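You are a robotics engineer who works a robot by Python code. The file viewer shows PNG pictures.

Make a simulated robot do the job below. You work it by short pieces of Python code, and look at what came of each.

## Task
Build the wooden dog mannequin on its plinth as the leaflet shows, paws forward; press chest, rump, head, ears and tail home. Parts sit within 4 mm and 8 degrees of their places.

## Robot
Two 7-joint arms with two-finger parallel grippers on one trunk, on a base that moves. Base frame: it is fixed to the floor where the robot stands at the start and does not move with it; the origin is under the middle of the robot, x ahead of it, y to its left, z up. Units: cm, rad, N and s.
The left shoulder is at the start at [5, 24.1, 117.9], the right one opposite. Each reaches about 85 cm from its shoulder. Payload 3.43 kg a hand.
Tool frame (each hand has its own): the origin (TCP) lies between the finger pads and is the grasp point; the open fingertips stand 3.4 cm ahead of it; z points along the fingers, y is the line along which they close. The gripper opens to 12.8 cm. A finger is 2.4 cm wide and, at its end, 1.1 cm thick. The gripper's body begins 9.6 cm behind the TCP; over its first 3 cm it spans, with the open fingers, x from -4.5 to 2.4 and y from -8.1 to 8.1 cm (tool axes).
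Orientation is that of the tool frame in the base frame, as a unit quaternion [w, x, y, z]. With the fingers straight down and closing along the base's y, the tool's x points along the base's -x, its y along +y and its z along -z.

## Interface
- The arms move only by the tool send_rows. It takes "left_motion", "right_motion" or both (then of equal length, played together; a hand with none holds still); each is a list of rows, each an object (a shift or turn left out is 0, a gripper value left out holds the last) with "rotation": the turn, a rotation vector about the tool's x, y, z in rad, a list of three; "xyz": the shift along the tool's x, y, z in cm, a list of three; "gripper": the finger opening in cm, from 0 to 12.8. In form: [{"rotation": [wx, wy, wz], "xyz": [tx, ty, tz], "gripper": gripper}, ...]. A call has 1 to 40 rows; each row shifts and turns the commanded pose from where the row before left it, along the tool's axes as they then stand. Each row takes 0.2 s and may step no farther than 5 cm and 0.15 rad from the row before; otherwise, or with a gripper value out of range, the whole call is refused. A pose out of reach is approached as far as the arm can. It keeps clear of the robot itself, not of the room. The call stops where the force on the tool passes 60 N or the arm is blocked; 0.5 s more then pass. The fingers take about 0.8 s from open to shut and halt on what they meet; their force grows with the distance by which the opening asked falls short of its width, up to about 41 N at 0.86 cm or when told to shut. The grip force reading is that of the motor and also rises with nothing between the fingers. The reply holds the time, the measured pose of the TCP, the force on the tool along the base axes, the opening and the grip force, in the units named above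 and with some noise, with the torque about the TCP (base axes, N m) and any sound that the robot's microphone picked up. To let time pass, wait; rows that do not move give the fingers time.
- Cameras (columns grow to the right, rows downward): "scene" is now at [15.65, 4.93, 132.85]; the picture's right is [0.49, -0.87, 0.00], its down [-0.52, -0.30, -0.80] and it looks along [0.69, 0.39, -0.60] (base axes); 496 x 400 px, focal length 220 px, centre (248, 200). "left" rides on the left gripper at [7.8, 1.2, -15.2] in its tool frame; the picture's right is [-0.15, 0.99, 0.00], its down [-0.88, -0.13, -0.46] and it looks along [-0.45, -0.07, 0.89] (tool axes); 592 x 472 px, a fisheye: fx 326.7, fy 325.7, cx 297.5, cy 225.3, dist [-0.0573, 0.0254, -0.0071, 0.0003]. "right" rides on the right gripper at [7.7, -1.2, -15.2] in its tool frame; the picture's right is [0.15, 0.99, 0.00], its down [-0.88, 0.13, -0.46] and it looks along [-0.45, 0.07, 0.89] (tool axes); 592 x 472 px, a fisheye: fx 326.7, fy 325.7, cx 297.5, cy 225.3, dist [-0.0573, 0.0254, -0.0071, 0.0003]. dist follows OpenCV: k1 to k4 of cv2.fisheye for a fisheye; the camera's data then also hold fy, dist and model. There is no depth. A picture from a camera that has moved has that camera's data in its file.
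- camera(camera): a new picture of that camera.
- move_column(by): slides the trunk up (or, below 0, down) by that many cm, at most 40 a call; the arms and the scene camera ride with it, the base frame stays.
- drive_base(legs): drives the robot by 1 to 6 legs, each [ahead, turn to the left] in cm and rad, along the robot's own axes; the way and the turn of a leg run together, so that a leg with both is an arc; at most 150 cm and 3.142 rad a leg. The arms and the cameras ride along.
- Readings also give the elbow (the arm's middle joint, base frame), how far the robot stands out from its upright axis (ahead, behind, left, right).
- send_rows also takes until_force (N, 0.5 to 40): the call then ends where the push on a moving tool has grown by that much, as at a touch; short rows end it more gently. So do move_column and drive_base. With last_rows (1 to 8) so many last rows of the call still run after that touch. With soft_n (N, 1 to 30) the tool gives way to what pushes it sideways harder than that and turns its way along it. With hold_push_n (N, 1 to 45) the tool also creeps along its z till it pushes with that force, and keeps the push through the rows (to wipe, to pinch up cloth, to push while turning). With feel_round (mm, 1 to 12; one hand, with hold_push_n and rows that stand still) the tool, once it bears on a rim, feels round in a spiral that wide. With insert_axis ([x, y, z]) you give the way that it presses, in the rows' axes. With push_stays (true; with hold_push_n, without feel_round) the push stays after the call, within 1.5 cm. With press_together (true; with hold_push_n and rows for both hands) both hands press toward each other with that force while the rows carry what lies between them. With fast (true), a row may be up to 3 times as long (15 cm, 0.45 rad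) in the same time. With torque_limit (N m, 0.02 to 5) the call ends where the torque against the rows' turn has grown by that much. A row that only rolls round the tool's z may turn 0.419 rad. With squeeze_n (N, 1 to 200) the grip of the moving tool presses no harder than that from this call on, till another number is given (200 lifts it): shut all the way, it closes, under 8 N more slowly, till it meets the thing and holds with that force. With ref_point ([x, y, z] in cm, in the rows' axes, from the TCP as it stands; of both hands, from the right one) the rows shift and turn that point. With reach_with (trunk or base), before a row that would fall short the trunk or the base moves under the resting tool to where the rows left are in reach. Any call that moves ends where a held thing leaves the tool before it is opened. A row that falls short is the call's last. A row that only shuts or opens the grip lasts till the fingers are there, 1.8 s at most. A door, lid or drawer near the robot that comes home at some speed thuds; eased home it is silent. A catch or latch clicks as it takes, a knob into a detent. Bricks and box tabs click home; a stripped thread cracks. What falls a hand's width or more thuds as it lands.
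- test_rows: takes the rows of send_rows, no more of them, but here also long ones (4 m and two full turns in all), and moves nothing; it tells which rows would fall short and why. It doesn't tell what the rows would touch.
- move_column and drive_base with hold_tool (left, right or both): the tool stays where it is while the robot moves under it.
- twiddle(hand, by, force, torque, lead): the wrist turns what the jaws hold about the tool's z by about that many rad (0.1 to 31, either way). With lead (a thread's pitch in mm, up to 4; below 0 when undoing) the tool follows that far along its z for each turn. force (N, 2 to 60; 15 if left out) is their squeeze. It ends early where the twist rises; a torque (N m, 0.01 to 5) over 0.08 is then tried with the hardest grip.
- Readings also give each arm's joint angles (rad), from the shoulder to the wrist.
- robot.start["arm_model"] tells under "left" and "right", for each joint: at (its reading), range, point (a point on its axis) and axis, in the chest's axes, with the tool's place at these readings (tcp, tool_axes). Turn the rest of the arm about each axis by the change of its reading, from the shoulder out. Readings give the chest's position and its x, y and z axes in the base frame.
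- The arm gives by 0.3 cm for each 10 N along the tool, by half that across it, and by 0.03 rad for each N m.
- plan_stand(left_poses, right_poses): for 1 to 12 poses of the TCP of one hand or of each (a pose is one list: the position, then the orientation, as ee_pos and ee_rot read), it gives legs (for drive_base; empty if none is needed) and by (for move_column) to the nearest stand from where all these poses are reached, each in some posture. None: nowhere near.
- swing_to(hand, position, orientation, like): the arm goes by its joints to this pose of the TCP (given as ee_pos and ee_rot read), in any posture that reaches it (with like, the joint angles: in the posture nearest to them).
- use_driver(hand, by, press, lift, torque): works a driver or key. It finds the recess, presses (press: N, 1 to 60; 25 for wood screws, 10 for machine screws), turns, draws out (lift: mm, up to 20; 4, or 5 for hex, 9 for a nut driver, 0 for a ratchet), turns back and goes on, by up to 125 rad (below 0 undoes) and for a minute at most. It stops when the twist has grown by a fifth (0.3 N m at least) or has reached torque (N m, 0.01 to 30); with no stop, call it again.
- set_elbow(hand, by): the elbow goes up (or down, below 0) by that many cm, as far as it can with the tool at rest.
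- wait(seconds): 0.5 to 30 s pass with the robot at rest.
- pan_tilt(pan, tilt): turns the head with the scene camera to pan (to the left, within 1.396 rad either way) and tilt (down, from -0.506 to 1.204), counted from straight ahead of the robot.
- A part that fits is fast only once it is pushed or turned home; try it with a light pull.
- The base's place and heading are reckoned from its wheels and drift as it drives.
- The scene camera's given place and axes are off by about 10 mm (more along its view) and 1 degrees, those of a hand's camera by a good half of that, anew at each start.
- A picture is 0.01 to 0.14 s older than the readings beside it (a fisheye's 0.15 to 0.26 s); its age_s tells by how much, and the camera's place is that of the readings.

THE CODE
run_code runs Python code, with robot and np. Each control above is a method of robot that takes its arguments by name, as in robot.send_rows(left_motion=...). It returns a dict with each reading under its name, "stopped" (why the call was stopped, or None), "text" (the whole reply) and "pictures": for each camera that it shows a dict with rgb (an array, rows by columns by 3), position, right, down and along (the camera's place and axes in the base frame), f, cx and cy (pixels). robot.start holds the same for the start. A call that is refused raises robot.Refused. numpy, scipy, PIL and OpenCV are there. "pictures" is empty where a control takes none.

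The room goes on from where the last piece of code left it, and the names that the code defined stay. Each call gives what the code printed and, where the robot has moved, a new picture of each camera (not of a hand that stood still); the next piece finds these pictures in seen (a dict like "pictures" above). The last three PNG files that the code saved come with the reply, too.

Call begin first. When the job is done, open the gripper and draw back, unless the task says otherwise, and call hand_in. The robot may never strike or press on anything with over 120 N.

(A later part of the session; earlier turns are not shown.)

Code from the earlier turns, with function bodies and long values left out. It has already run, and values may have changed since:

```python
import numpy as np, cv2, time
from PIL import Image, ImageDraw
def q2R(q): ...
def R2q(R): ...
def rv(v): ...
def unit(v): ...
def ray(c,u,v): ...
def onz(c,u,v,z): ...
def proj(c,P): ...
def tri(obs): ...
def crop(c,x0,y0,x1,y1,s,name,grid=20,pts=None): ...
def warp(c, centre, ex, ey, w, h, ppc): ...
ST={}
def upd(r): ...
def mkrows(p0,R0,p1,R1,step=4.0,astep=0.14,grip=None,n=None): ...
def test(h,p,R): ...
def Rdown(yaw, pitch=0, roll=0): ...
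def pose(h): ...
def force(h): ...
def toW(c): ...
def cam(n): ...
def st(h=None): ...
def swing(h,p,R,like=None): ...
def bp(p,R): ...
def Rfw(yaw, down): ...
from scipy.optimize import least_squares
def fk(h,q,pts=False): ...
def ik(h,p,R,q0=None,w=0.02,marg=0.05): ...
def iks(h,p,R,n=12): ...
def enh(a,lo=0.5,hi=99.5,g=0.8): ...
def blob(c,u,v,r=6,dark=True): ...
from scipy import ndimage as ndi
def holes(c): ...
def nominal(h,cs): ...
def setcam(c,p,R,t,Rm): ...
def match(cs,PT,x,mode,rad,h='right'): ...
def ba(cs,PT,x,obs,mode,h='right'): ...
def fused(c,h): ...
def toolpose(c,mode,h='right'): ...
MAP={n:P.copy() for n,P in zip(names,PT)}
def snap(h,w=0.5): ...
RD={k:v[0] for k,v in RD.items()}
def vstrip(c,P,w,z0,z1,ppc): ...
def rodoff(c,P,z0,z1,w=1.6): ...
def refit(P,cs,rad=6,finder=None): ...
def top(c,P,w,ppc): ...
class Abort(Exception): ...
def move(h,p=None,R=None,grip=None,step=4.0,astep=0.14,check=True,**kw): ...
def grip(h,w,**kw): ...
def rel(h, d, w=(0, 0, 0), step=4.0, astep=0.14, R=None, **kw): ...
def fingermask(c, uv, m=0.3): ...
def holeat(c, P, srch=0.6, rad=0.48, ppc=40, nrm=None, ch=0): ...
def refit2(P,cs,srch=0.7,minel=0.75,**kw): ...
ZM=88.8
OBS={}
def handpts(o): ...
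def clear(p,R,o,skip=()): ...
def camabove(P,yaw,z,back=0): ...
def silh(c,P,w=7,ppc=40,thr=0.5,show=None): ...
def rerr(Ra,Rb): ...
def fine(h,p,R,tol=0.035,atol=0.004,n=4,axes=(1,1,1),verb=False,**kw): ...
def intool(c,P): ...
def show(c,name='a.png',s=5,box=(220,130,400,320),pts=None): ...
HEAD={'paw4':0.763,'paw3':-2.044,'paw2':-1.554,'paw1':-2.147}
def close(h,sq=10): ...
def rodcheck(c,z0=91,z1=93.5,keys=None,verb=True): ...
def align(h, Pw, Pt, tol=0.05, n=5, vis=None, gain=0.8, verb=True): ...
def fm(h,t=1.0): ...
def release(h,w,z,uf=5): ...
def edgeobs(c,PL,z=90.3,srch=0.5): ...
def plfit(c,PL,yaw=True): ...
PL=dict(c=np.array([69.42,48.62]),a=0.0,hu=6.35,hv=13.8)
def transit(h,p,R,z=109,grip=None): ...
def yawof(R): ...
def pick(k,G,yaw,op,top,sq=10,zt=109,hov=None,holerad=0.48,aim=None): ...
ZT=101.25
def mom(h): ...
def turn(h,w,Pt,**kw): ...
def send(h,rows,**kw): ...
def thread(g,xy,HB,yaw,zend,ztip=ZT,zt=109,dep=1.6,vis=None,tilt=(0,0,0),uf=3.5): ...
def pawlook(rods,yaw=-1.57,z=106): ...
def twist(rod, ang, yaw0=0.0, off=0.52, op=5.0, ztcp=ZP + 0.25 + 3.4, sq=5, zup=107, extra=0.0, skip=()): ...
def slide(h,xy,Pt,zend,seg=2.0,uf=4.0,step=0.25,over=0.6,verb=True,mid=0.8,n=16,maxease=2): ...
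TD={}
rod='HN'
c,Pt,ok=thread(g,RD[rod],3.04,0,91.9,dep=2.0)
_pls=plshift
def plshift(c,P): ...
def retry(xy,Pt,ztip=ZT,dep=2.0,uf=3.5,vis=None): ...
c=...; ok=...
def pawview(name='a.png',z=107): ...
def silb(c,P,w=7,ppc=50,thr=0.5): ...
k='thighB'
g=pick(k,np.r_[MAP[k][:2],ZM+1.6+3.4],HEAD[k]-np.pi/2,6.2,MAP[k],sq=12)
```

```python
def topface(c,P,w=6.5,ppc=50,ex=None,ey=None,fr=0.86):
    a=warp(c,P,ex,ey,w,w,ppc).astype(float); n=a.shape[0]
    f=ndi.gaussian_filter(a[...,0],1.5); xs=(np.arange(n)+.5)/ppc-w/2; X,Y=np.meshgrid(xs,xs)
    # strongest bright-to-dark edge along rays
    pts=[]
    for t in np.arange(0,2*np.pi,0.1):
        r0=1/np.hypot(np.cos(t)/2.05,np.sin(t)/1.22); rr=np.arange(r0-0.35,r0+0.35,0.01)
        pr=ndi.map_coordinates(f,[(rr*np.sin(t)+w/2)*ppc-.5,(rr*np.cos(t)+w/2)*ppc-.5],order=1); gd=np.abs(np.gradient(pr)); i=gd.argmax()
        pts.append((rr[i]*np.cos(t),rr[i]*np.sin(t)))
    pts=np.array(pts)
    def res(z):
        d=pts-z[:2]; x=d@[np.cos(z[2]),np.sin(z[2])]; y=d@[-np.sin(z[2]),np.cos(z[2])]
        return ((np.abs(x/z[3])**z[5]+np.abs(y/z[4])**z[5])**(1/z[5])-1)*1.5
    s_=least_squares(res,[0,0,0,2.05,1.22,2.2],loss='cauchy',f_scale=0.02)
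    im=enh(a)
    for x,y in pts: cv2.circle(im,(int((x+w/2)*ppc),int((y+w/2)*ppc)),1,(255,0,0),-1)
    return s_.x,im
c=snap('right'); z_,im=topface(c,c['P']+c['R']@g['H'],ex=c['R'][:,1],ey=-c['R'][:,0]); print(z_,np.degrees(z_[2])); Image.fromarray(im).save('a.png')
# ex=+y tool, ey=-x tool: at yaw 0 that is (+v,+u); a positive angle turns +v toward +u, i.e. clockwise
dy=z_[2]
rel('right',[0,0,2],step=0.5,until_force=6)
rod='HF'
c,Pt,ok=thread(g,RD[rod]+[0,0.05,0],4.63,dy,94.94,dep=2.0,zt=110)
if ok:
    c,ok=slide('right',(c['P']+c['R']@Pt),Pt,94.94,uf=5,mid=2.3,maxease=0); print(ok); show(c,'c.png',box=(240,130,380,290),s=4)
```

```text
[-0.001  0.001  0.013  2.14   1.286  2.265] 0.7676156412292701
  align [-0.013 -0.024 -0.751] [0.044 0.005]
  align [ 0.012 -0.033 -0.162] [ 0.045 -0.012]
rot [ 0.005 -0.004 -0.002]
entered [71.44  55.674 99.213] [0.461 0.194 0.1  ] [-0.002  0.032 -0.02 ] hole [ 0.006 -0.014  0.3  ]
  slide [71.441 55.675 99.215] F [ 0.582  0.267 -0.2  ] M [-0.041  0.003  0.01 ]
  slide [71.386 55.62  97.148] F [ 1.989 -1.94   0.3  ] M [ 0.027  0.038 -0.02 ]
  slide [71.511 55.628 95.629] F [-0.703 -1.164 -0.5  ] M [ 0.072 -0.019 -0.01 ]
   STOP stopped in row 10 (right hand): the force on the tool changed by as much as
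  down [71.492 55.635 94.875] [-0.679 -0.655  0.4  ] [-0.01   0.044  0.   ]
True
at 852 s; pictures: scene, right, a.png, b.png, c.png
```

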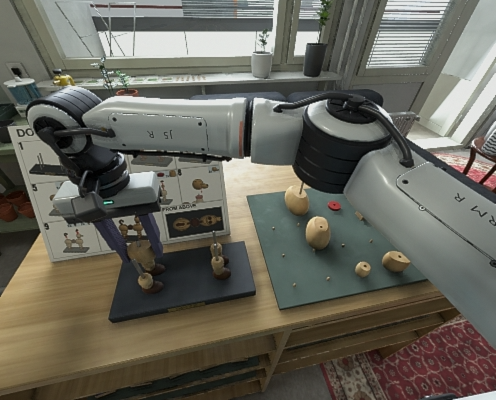

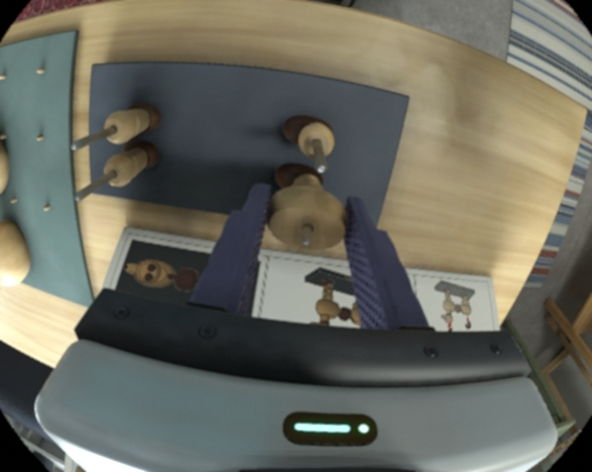

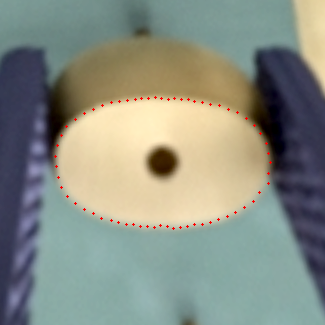

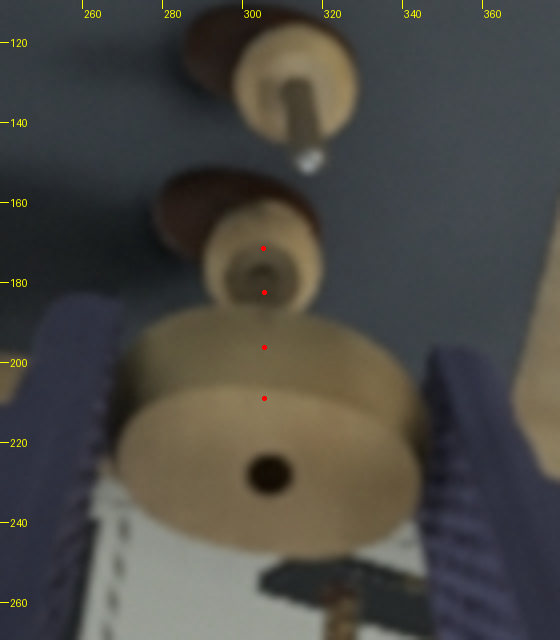

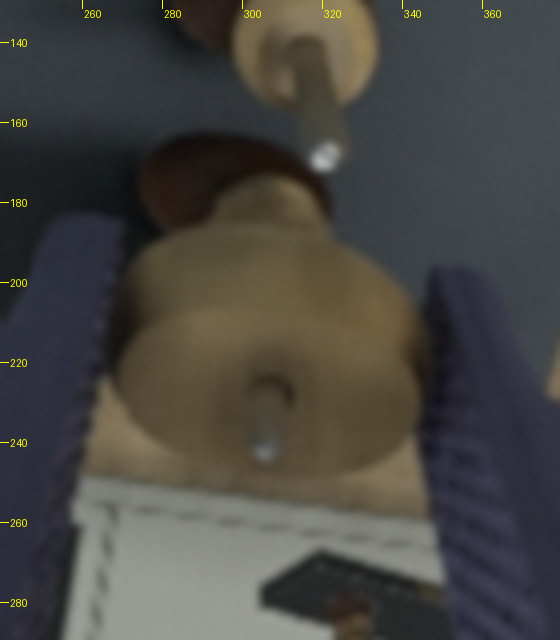

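```python
release('right',6.2,109)
k='thighA'
g=pick(k,np.r_[MAP[k][:2],ZM+1.6+3.4],HEAD[k]-np.pi/2,6.2,MAP[k],sq=12); print(g['H'],g['up'])
assert 4.6<ST['right_opening']<5 and np.abs(g['H'][:2]).max()<0.25
c=snap('right'); z_,im=topface(c,c['P']+c['R']@g['H'],ex=c['R'][:,1],ey=-c['R'][:,0]); print(z_,np.degrees(z_[2]))
dy=z_[2]; assert abs(dy)<0.1
rel('right',[0,0,2],step=0.5,until_force=6)
rod='HN'
c,Pt,ok=thread(g,RD[rod]+[0,0.08,0],4.63,dy,94.9,dep=2.0,zt=110)
if ok:
    c,ok=slide('right',(c['P']+c['R']@Pt),Pt,94.9,uf=5,mid=2.3,maxease=0); print(ok); show(c,'c.png',box=(240,130,380,290),s=4)
```

```text
opened 6.24 [ 0.873 -0.218 -0.1  ]
clear [(2.2, 'upA'), (3.33, 'peg7'), (3.57, 'neck')]
hover err [0.013 0.005 0.036] [0.001 0.005 0.005] [0.029 0.081]
grasp err [-0.021  0.004  0.059] [0.001 0.005 0.005]
closed 4.81 11.3 F [-0.437  0.315 -0.9  ]
hole [0.023 0.027 0.311] [0.019 0.003 0.319] [-0.257 -0.172  0.315] F [-0.146  0.243 -1.1  ] 4.74
[-0.257 -0.172  0.315] [-0.005  0.002 -1.   ]
Traceback (most recent call last):
  File "code68", line 5, in <module>
    assert 4.6<ST['right_opening']<5 and np.abs(g['H'][:2]).max()<0.25
           ^^^^^^^^^^^^^^^^^^^^^^^^^^^^^^^^^^^^^^^^^^^^^^^^^^^^^^^^^^^
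AssertionError
at 872 s; pictures: scene, right, a.png
```

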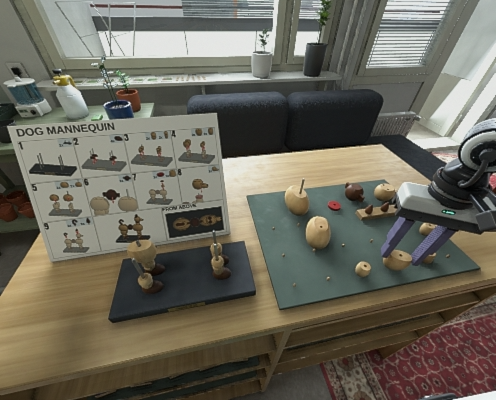

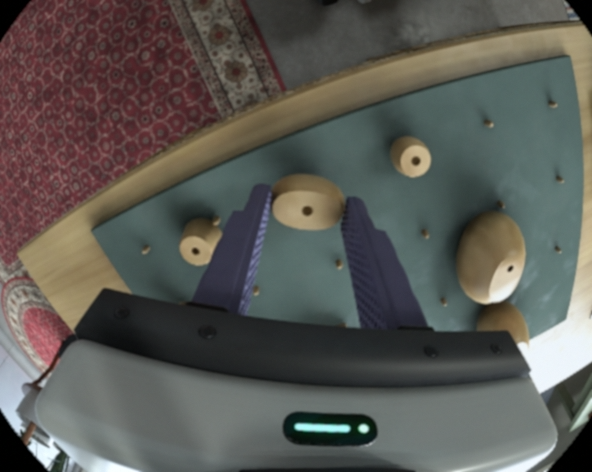

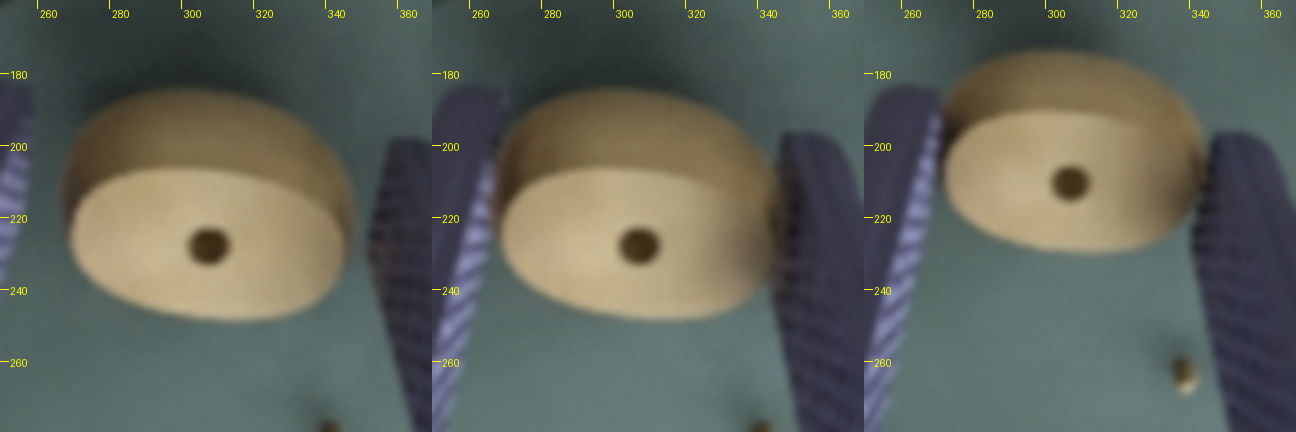

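```python
c=snap('right'); print(holeat(c,MAP[k]),MAP[k],c['P'],force('right'),mom('right'),ST['right_gripper_force'])
grip('right',6.2); c=snap('right',1.0); print(holeat(c,MAP[k]))
z_,im=topface(c,holeat(c,MAP[k])[0],ex=c['R'][:,1],ey=-c['R'][:,0]); print(z_,np.degrees(z_[2]))
show(c,box=(250,150,370,270),s=5)
```

```text
(array([62.94 ,  2.721, 93.43 ]), np.float64(0.6477580336762684)) [62.775  2.758 93.43 ] [62.93   2.717 96.232] [-0.218  0.776  0.2  ] [ 0.024 -0.027 -0.02 ] 12.3
(array([62.793,  2.79 , 93.43 ]), np.float64(0.687261921046298))
[-0.015  0.001 -0.029  2.127  1.286  2.287] -1.6571450869069178
at 874 s; pictures: scene, right, a.png
```

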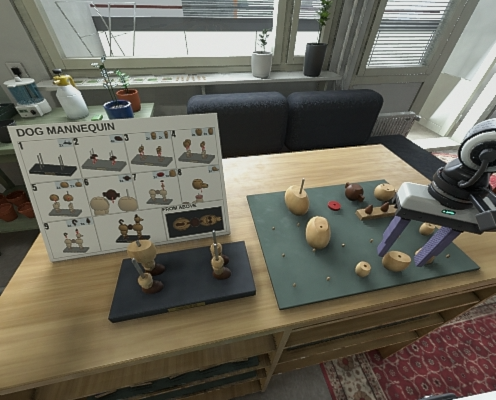

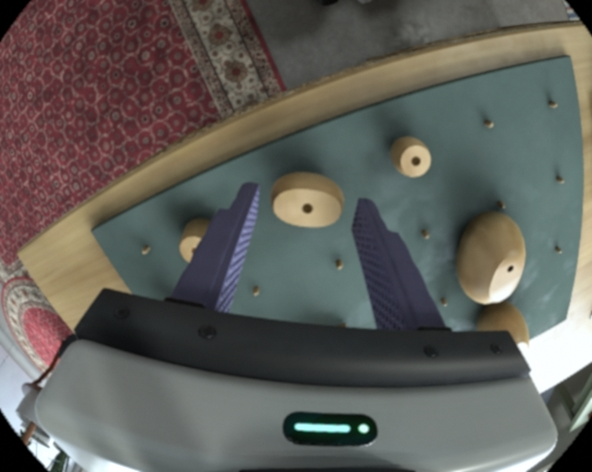

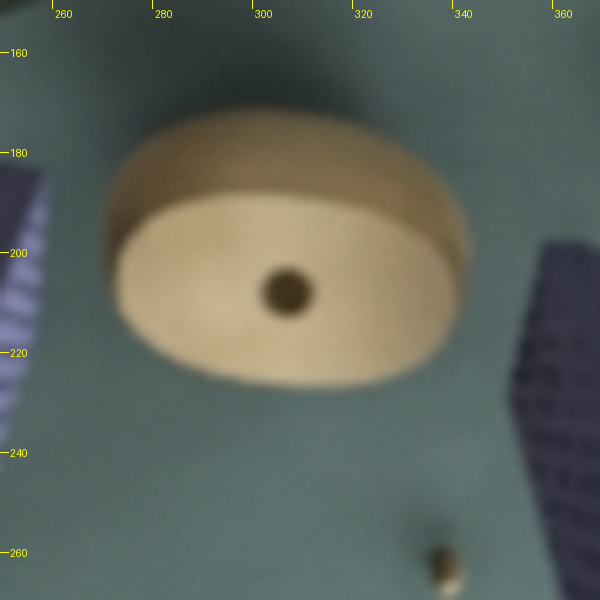

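```python
G=np.r_[MAP[k][:2],ZM+1.6+3.4]; R=Rdown(HEAD[k]-np.pi/2+0.02)
rel('right',[0,0,G[2]-c['P'][2]],rerr(c['R'],R),step=0.5,until_force=4)
vis=lambda c:(holeat(c,MAP[k])[0]-MAP[k])[:2]
c=align('right',G,np.zeros(3),tol=0.05,n=3,vis=vis); print(rerr(c['R'],R))
close('right',20); c1=snap('right'); h1=intool(c1,holeat(c1,MAP[k])[0]); print(h1,force('right'),mom('right'))
for i in range(5):
    r=rel('right',[0,0,0.5],step=0.15,until_force=6); c2=snap('right',0.8); h2=intool(c2,holeat(c2,c2['P']+c2['R']@h1)[0]); print(c2['P'],h2,force('right'),mom('right'))
    if r['stopped'] or abs(h2[0]-h1[0])>0.1: break
show(c2,box=(250,150,370,270),s=5)
```

```text
align [-0.113  0.028 -0.071] [0.055 0.042]
  align [-0.004  0.018 -0.067] [0.012 0.033]
[ 0.002  0.004 -0.002]
closed 4.78 17.2 F [ 0.364 -0.606  0.   ]
[ 0.013 -0.008  0.423] [ 0.048 -0.631 -0.2  ] [-0.019  0.005  0.02 ]
[62.823  2.841 94.41 ] [ 0.012 -0.009  0.423] [-0.194 -0.364 -0.5  ] [ 0.019 -0.005 -0.02 ]
[62.879  2.771 94.75 ] [ 0.012 -0.01   0.423] [0.049 1.019 0.5  ] [-0.015  0.024  0.01 ]
[62.756  2.812 95.28 ] [ 0.013 -0.01   0.423] [-0.097  0.437 -0.1  ] [-0.032 -0.002  0.01 ]
[62.766  2.864 95.78 ] [ 0.012 -0.01   0.423] [-0.121  0.752  0.   ] [0.024 0.015 0.   ]
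[62.752  2.814 96.339] [ 0.014 -0.01   0.423] [-0.388 -0.728 -0.3  ] [ 0.007 -0.012  0.   ]
at 889 s; pictures: scene, right, a.png
```

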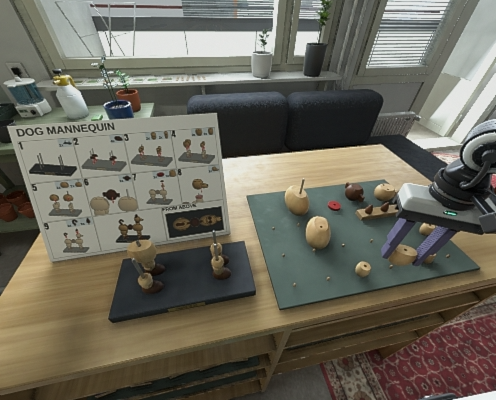

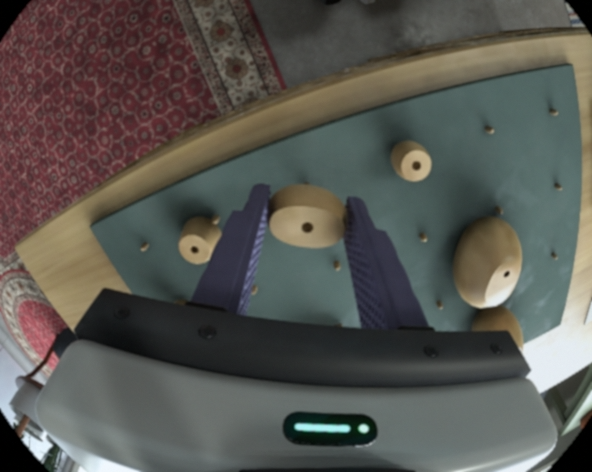

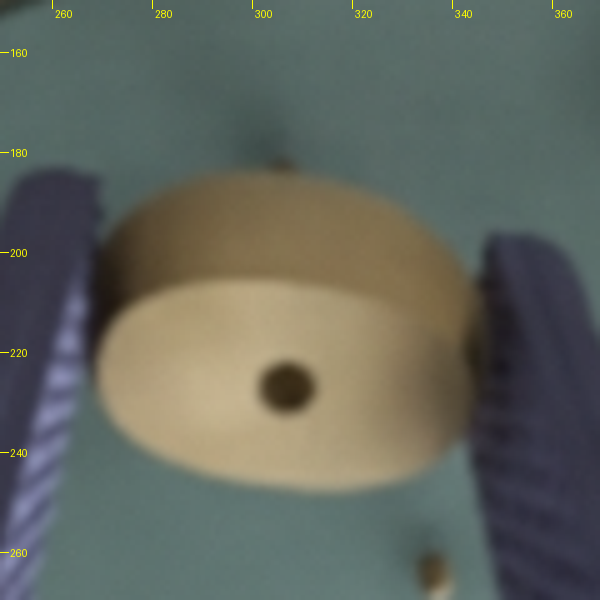

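```python
g=dict(H=h2,up=c1['R'].T@np.array([0,0,1.]),Rg=c1['R']); OBS.pop(k,None)
z_,im=topface(c2,c2['P']+c2['R']@g['H'],ex=c2['R'][:,1],ey=-c2['R'][:,0]); print(z_,np.degrees(z_[2]))
dy=z_[2]; assert abs(dy)<0.1
rel('right',[0,0,2],step=0.5,until_force=6)
rod='HN'
c,Pt,ok=thread(g,RD[rod]+[0,0.08,0],4.63,dy,94.9,dep=2.0,zt=110)
if ok:
    c,ok=slide('right',(c['P']+c['R']@Pt),Pt,94.9,uf=5,mid=2.3,maxease=0); print(ok); show(c,'c.png',box=(240,130,380,290),s=4)
```

```text
[-0.014  0.006 -0.001  2.123  1.278  2.298] -0.06402908085808676
   STOP stopped in row 4 (right hand): the held thing left the tool; the commanded 
  align [-0.181  0.052 -0.63 ] [-0.006 -0.001]
  align [-0.053 -0.073 -0.214] [ 0.022 -0.015]
  align [-0.112  0.091  0.039] [0.054 0.001]
  align [ 0.017 -0.014 -0.059] [0.042 0.009]
rot [ 0.004  0.007 -0.001]
   STOP stopped in row 22 (right hand): the force on the tool changed by as much as
entered [67.36  55.638 99.441] [ 0.509 -0.437 -0.2  ] [ 0.046  0.019 -0.02 ] hole [-0.349  0.729  0.424]
  slide [67.367 55.636 99.441] F [0.097 0.388 0.8  ] M [-0.02   0.005  0.02 ]
   STOP stopped in row 3 (right hand): the force on the tool changed by as much as 
  slide [67.367 55.635 99.441] F [-0.485 -0.291 -1.1  ] M [0.034 0.011 0.   ]
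   STOP stopped in row 3 (right hand): the force on the tool changed by as much as 
False
at 912 s; pictures: scene, right, b.png, c.png
```

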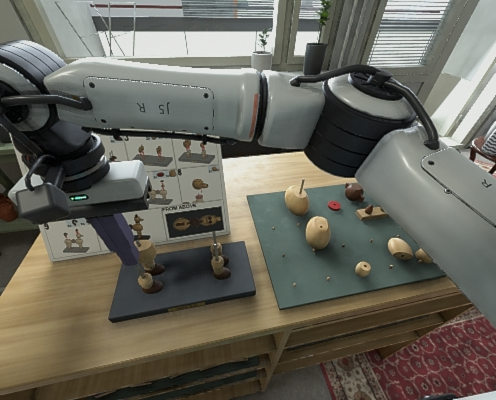

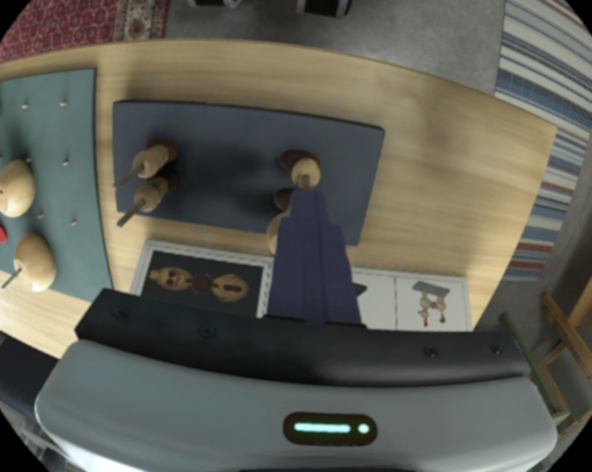

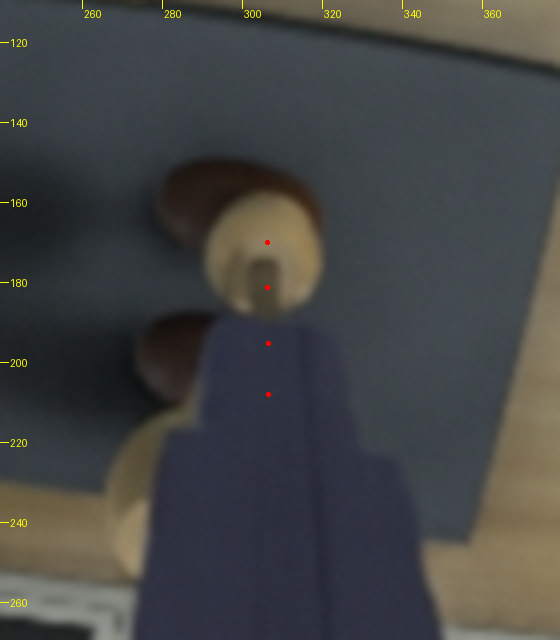

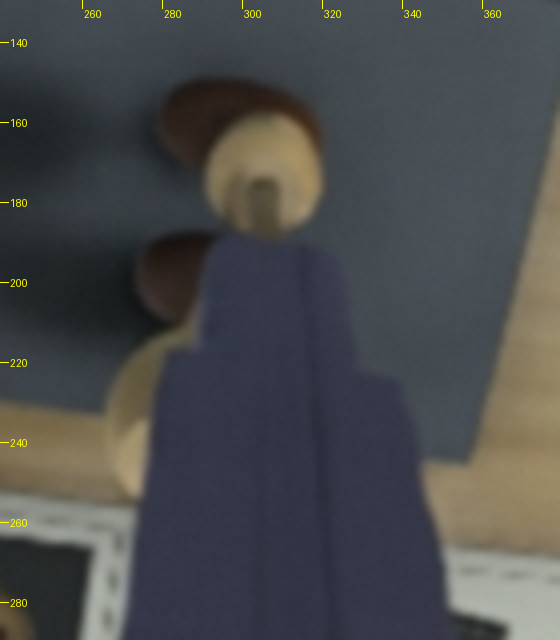

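```python
def send(h,rows,**kw):
    r=robot.send_rows(**{h+'_motion':rows},**kw); upd(r)
    if r['stopped']: print('   STOP',r['stopped'][:75])
    for ln in r['text'].split('\n'):
        if any(a in ln.lower() for a in('sound','click','thud','heard')): print('   SOUND',ln)
    if r['stopped'] and 'left the tool' in r['stopped']: raise Abort('lost the part')
    return r
rel('right',[0,0,5],step=1)
grip('right',8,squeeze_n=200)
V=[]
for p,y in[([70,4,106],-0.6),([72,-4,104],-1.2),([62,2,104],-0.6),([60,0,104],-2.4)]:
    transit('right',p,Rdown(y),108); move('right',p,Rdown(y)); V.append(snap('right'))
Image.fromarray(np.vstack([np.hstack([enh(warp(c,[65,0,90],[0,-1,0],[-1,0,0],20,16,30)) for c in V[i:i+2]]) for i in(0,2)])).save('a.png')
```

```text
at 931 s; pictures: scene, right, a.png
```

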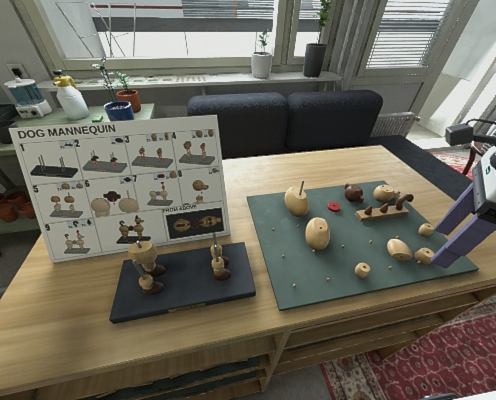

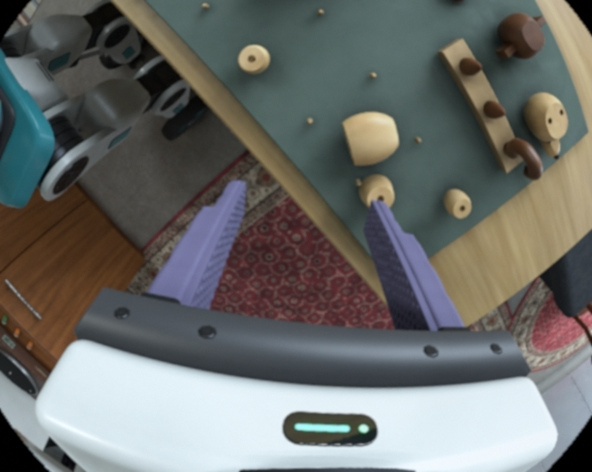

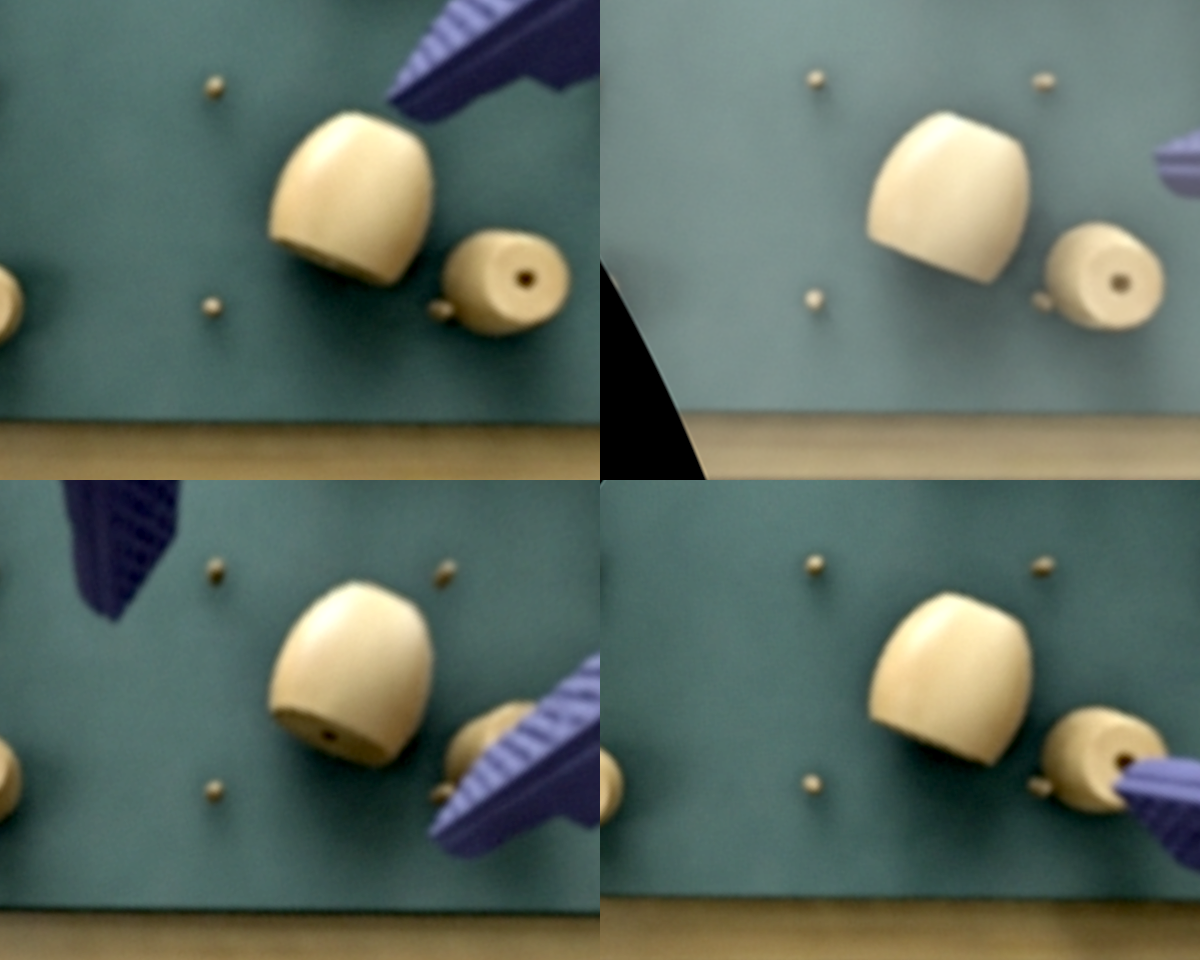

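```python
LOG=[]
_upd=upd
def upd(r):
    LOG.append(r.get('text','')); 
    for ln in r.get('text','').split('\n'):
        if any(a in ln.lower() for a in('sound','click','thud','heard')): print('   SOUND',ln)
    return _upd(r)
def send(h,rows,**kw):
    r=robot.send_rows(**{h+'_motion':rows},**kw); upd(r)
    if r['stopped']: print('   STOP',r['stopped'][:75])
    if r['stopped'] and 'left the tool' in r['stopped']: raise Abort('lost the part')
    return r
p,R=camabove([65.9,-1.6],-1.0,102); transit('right',p,R,104); move('right',p,R); c=snap('right'); V.append(c)
s_=silb(c,np.array([66.3,-1.8,90.2]),w=7.5,ppc=70); Image.fromarray(s_['im']).save('a.png'); print({a:b for a,b in s_.items() if a!='im'})
print('neck',holeat(c,MAP['neck'])[0]-MAP['neck'])
psi=-0.38
for th in(0.7,0.785):
    R=Rdown(psi,th); G=np.array([65.9,-1.6,90.25])-R@np.array([0.3,0,2.45])
    q,e=ik('right',G,R,[2.3,1.2,-2,2.3,-1.6,1.3,-2]); print(th,G,q,e,clear(G,R,5.4))
    print(test('right',G+[0,0,6],R))
```

```text
{'c': array([66.387, -1.629]), 'ang': np.float64(1.7711505838469088), 'len': np.float64(5.545619652485788), 'wid': np.float64(5.652189872253715), 'mid': array([66.352, -1.456])}
neck [0.005 0.056 0.   ]
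0.7 [64.647 -1.1   92.317] [ 2.066  1.921 -2.329  2.463 -2.515  1.163 -2.016] 0.16106447892735112 [(0.09, 'neck'), (0.42, 'peg7'), (3.58, 'peg5')]
every row is in reach
0.785 [64.489 -1.036 92.195] [ 2.046  1.962 -2.372  2.463 -2.642  1.082 -1.989] 0.9896794556055548 [(0.09, 'neck'), (0.4, 'peg7'), (3.6, 'peg5')]
right hand would fall short: row 8 (row 8: joint 4 at its end (1 is at the shoulder); short by 0.9 cm and 0.087 rad; the last pose is in reach with the trunk moved by -15.0 cm; with reach_with the robot looks for a place from which the rows are in reach)
at 935 s; pictures: scene, right, a.png
```

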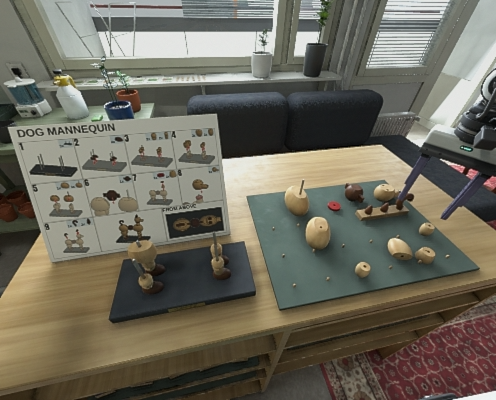

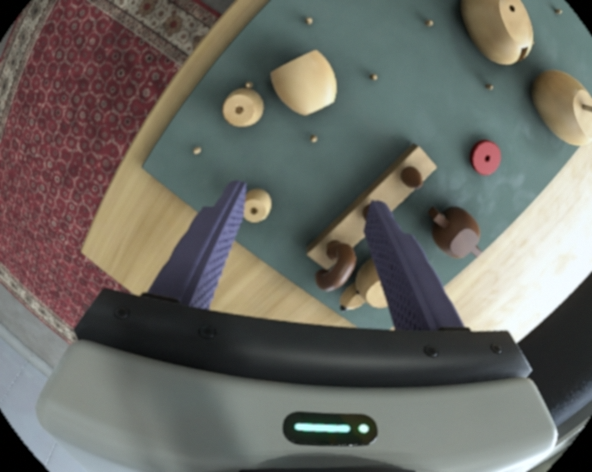

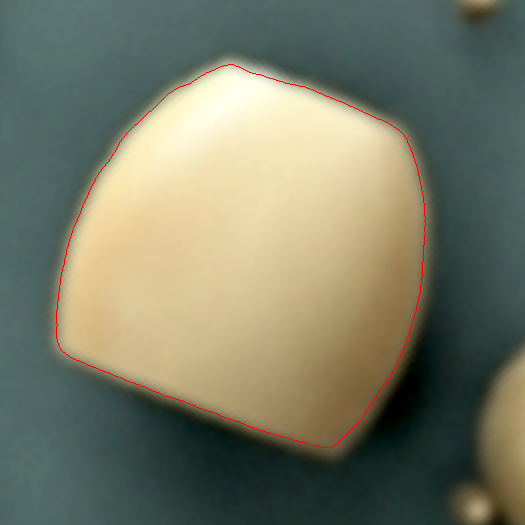

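```python
OBS['neck']=[(*MAP['neck'][:2],1.68,90.3),(*MAP['neck'][:2],1.5,91.45)]
for j,(u_,v_) in enumerate([(63.0,26.2),(70.5,26.1),(62.8,2.8),(70.3,2.75)]): OBS['pegb%d'%j]=[(u_,v_,0.3,90.1)]
R=Rdown(-0.37-np.pi/2); G=np.array([66.49,-1.73,ZM+0.35+3.4]); print(clear(G,R,6.0))
transit('right',G,R,104,grip=6.0); move('right',G+[0,0,3.3],R,step=2)
c=align('right',G+[0,0,3.3],np.zeros(3),tol=0.1,n=2); print(rerr(c['R'],R))
r=rel('right',[0,0,G[2]-c['P'][2]],step=0.4,until_force=4); c=snap('right'); print(c['P'])
close('right',15); c1=snap('right')
rel('right',[0,0,1.0],step=0.2); c2=snap('right'); print(ST['right_opening'],ST['right_gripper_force'])
Image.fromarray(np.hstack([np.array(crop(a,240,140,380,270,3,None)) for a in(c,c1,c2)])).save('a.png')
```

```text
[(0.55, 'peg5'), (1.65, 'pegb2'), (2.93, 'peg7')]
  align [-0.049 -0.024 -0.037] None
[-0.002 -0.006 -0.007]
[66.445 -1.639 92.608]
closed 4.59 11.7 F [-0.752  0.703 -0.3  ]
4.59 11.7
at 946 s; pictures: scene, right, a.png
```

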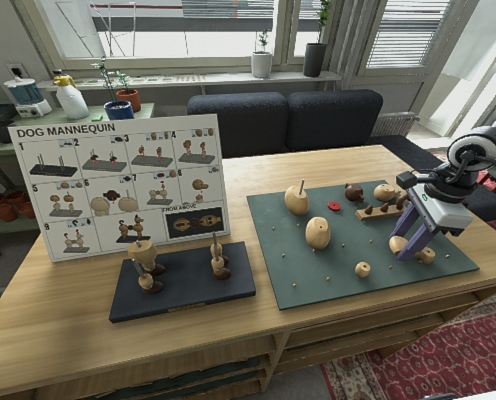

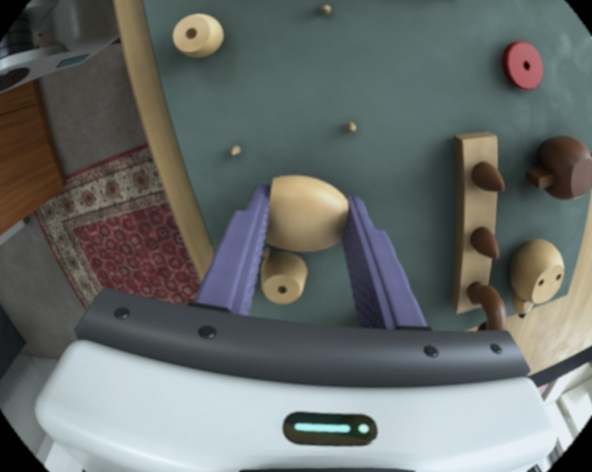

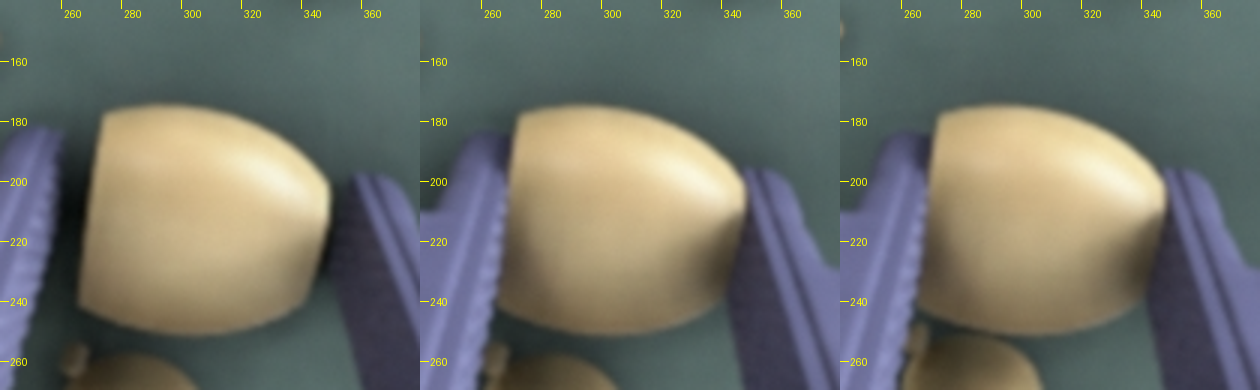

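```python
rel('right',[0,0,1.6],step=0.3)
R=Rdown(-np.pi/2); G2=np.array([74.8,6.2,G[2]]); print(clear(G2,R,6.0))
move('right',G2+[0,0,2.6],R,step=1.0,astep=0.05)
r=rel('right',[0,0,-3.0],step=0.15,until_force=2.5); c=snap('right'); print(c['P'],force('right'))
release('right',6.0,100)
p,R=camabove([74.3,6.2],-2.0,100); print(clear(p,R,6)); move('right',p,R); c=snap('right')
s_=silb(c,np.array([74.8,6.2,90.2]),w=7.5,ppc=70); Image.fromarray(s_['im']).save('a.png')
```

```text
[(1.99, 'pegb3'), (2.65, 'collar'), (3.01, 'peg4')]
   STOP stopped in row 19 (right hand): the force on the tool changed by as much as
[74.644  6.261 92.631] [0.    0.412 0.7  ]
opened 5.98 [-0.97  -0.582 -0.9  ]
[(2.6, 'ear1'), (2.75, 'ear2'), (5.62, 'neck')]
at 961 s; pictures: scene, right, a.png
```

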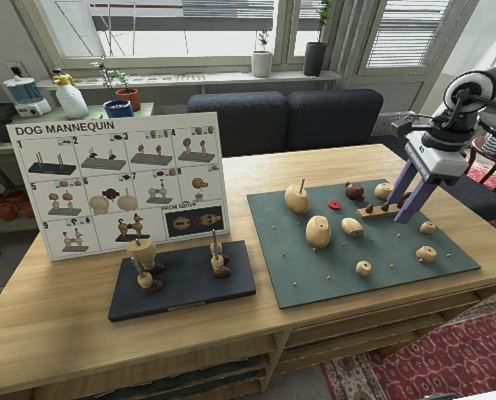

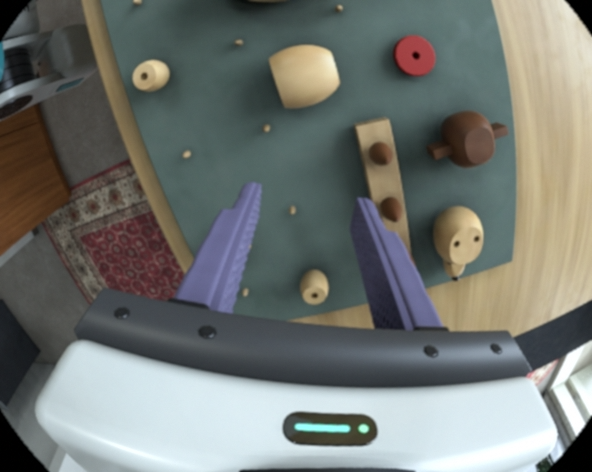

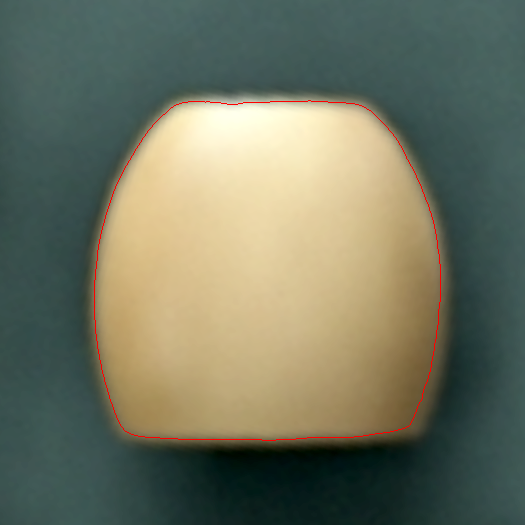

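```python
th=0.785; R=Rdown(0,th); C=np.array([74.15,6.1,90.25]); CTl=np.array([0.3,0,2.45]); G=C-R@CTl
q,e=ik('right',G,R,[2.3,1.2,-2,2.3,-1.6,1.3,-2]); print(G,q,e,clear(G,R,6.2))
move('right',[74,4,102],Rdown(-0.7),grip=6.2)
move('right',G+[0,0,8],Rdown(-0.2,0.4)); move('right',G+[0,0,5],R,step=2); st('right')
c=align('right',G+[0,0,3],np.zeros(3),tol=0.1,n=2); print(rerr(c['R'],R)); cA=c
show(c,box=(230,120,390,270),s=6,pts=[[72.38,6.1,90.3],C])
```

```text
[72.63   6.1   92.195] [ 1.978  1.588 -2.333  2.33  -2.544  0.836 -2.017] 6.0877719376129785e-05 [(1.34, 'pegb3'), (1.41, 'peg4'), (1.97, 'rack')]
right [72.564  6.173 97.19 ] z [ 0.703  0.004 -0.711] x [-0.711 -0.002 -0.703] F [-0.994  0.146 -0.1  ] open 6.18 0.0 q [1.189, 1.632, -1.367, 2.374, -2.325, 0.906, -2.138] elb [ 32.703 -12.588 118.36 ]
  align [ 0.169 -0.    -2.036] None
  align [ 0.012 -0.115 -0.497] None
  align [ 0.041  0.048 -0.082] None
[-0.002 -0.007 -0.003]
at 969 s; pictures: scene, right, a.png
```

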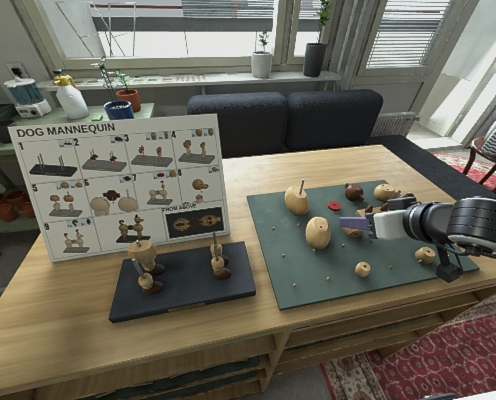

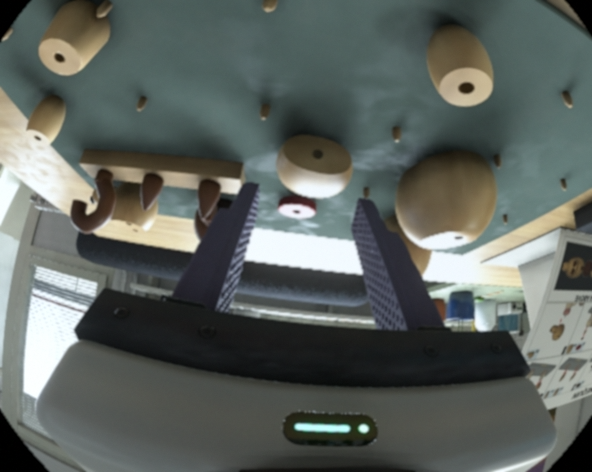

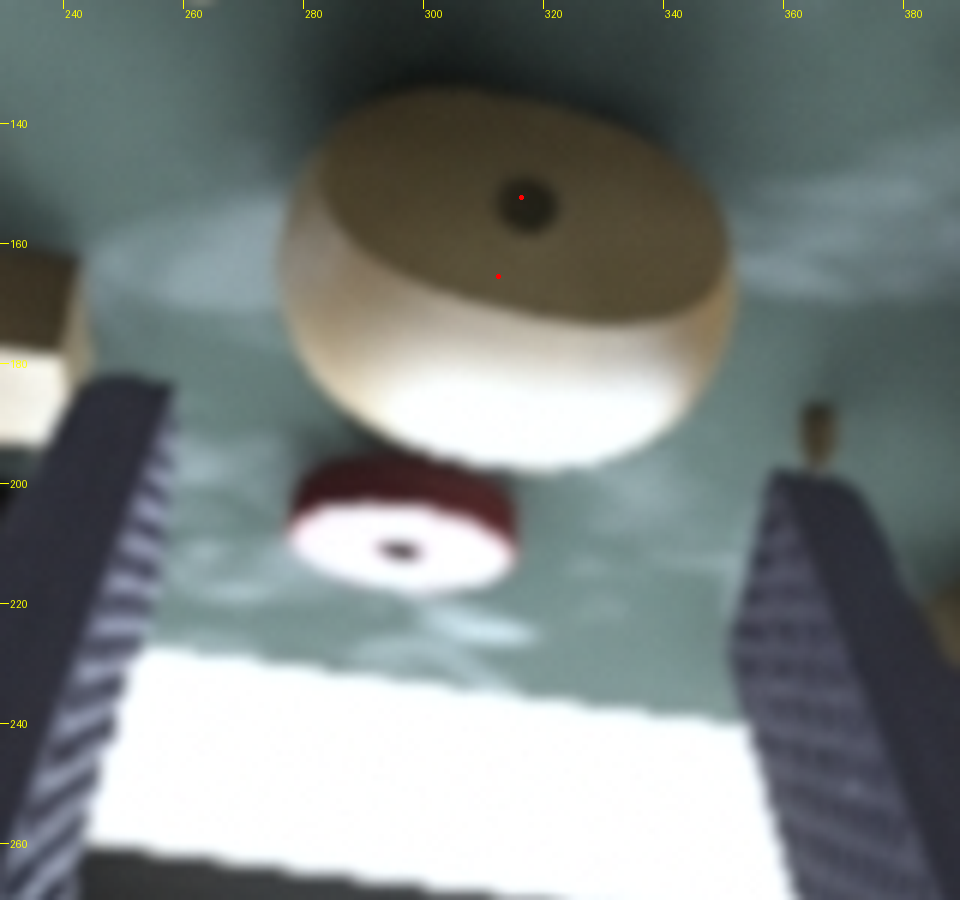

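```python
G=G+[0,0.06,0.03]
r=rel('right',[0,0,G[2]-c['P'][2]],step=0.3,until_force=3)
c=align('right',G,np.zeros(3),tol=0.08,n=2); cB=c
def hpix(c,u,v,r=7):
    return np.array(blob(c,u,v,r)[:2])
u0=proj(c,[72.38,6.17,90.39])[0]; hB=hpix(c,*u0); print(hB,u0)
Ph,res=tri([(cA,*hpix(cA,317,154)),(cB,*hB)]); print('hole',Ph,res)
close('right',14); c1=snap('right'); hC=hpix(c1,*hB); print(hC)
rel('right',[0,0,1.0],step=0.2); c2=snap('right'); print(hpix(c2,*hC),ST['right_opening'],ST['right_gripper_force'])
for i in range(3):
    rel('right',[0,0,1.0],step=1.0); rel('right',[0,0,-1.0],step=1.0); c2=snap('right',1.5); print(hpix(c2,*hC),ST['right_opening'],ST['right_gripper_force'])
Image.fromarray(np.hstack([np.array(crop(a,250,140,370,270,3.5,None)) for a in(cB,c1,c2)])).save('a.png')
```

```text
align [-0.13   0.157  0.075] None
  align [-0.096  0.09   0.023] None
  align [0.067 0.029 0.038] None
[314.777 199.057] [311.374 199.92 ]
hole [72.654  6.294 90.193] [array([1.5, 0.1]), array([-1.6, -0.1])]
closed 4.75 11.7 F [0.267 0.655 0.6  ]
[313.792 199.559]
[313.556 199.721] 4.75 11.5
[313.531 199.759] 4.75 11.9
[313.52  199.744] 4.75 12.0
[313.518 199.686] 4.75 12.1
at 987 s; pictures: scene, right, a.png
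```

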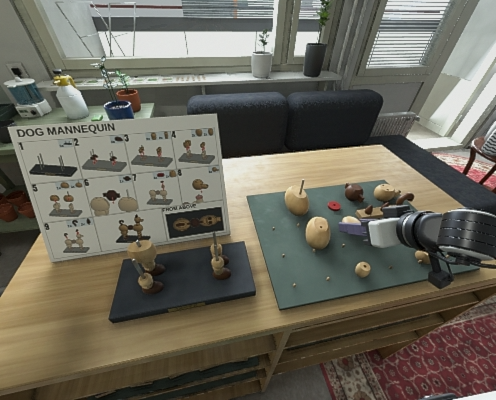

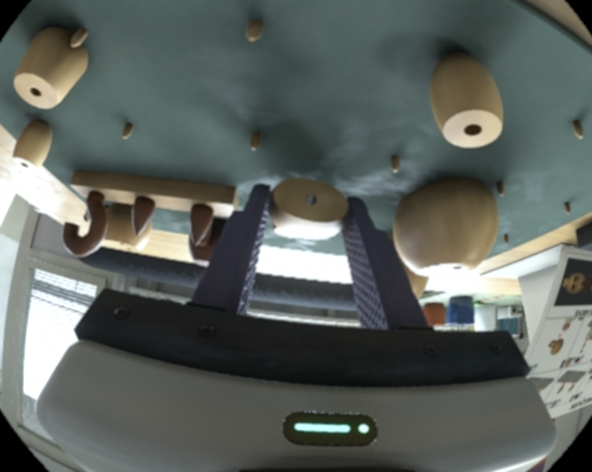

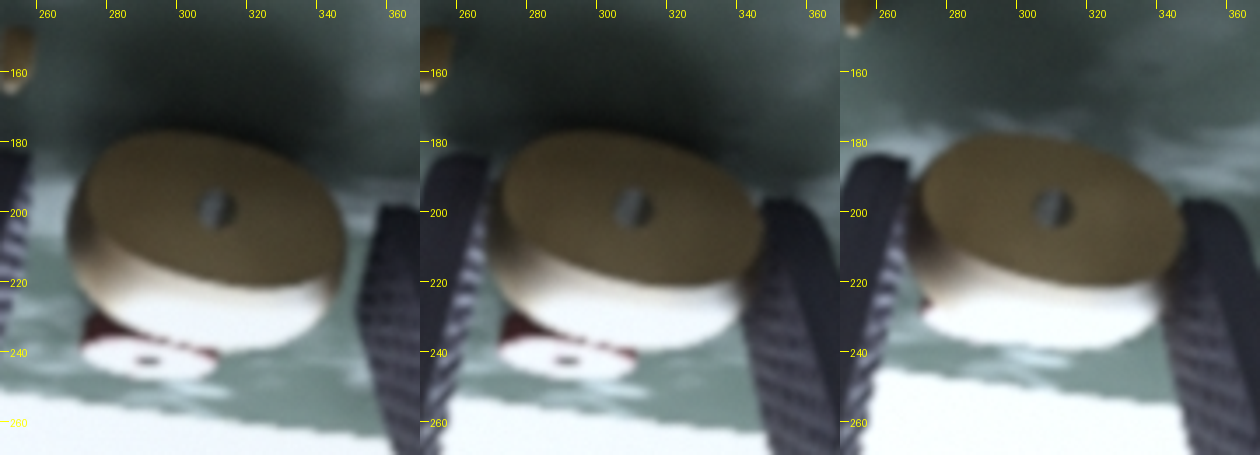

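```python
def moveP(h,Pw,R,Pt,**kw):
    # move so that tool point Pt goes straight to Pw
    p0,R0=pose(h); rows=mkrows(p0+R0@Pt,R0,np.array(Pw,float),R,kw.pop('step',1.0),kw.pop('astep',0.06))
    for i in range(0,len(rows),40):
        r=send(h,rows[i:i+40],ref_point=[float(a) for a in Pt],**kw)
        if r['stopped']: break
    return r
Rf=Rdown(0,-0.735); Cw=np.array([67,5.6,93.6])
print(ik('right',Cw-Rf@CTl,Rf,[2,1,-1.8,1.5,-1,1.5,-2]),clear(Cw-[0,0,1.9]-Rf@CTl,Rf,6.2))
moveP('right',[74.15,6.1,94.2],R,CTl,step=0.4)
moveP('right',[71,5.8,94.2],Rdown(0,0),CTl); c=snap('right'); print(c['P']+c['R']@CTl,ST['right_opening'],ST['right_joint angles'])
print(test('right',Cw-Rf@CTl,Rf))
moveP('right',Cw,Rf,CTl); c=snap('right'); print(c['P']+c['R']@CTl,ST['right_opening'],ST['right_joint angles'],rerr(c['R'],Rf))
show(c,box=(250,140,370,270),s=5)
upd(robot.pan_tilt(pan=-0.9,tilt=0.85)); s=cam('scene'); uv=proj(s,Cw)[0].astype(int); crop(s,uv[0]-40,uv[1]-40,uv[0]+40,uv[1]+40,8,'b.png')
```

```text
(array([ 1.755,  0.726, -2.119,  1.131, -1.035,  1.957, -2.832]), np.float64(5.875916238562271e-05)) [(1.34, 'pegb3'), (1.51, 'upA'), (1.73, 'peg4')]
[70.897  5.988 94.188] 4.75 [1.41, 1.185, -1.302, 1.826, -1.599, 1.702, -2.524]
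every row is in reach
[66.834  5.439 93.584] 4.75 [1.614, 0.761, -1.897, 1.121, -1.173, 2.019, -2.8] [-0.001 -0.003 -0.002]
at 998 s; pictures: scene, right, a.png, b.png
```

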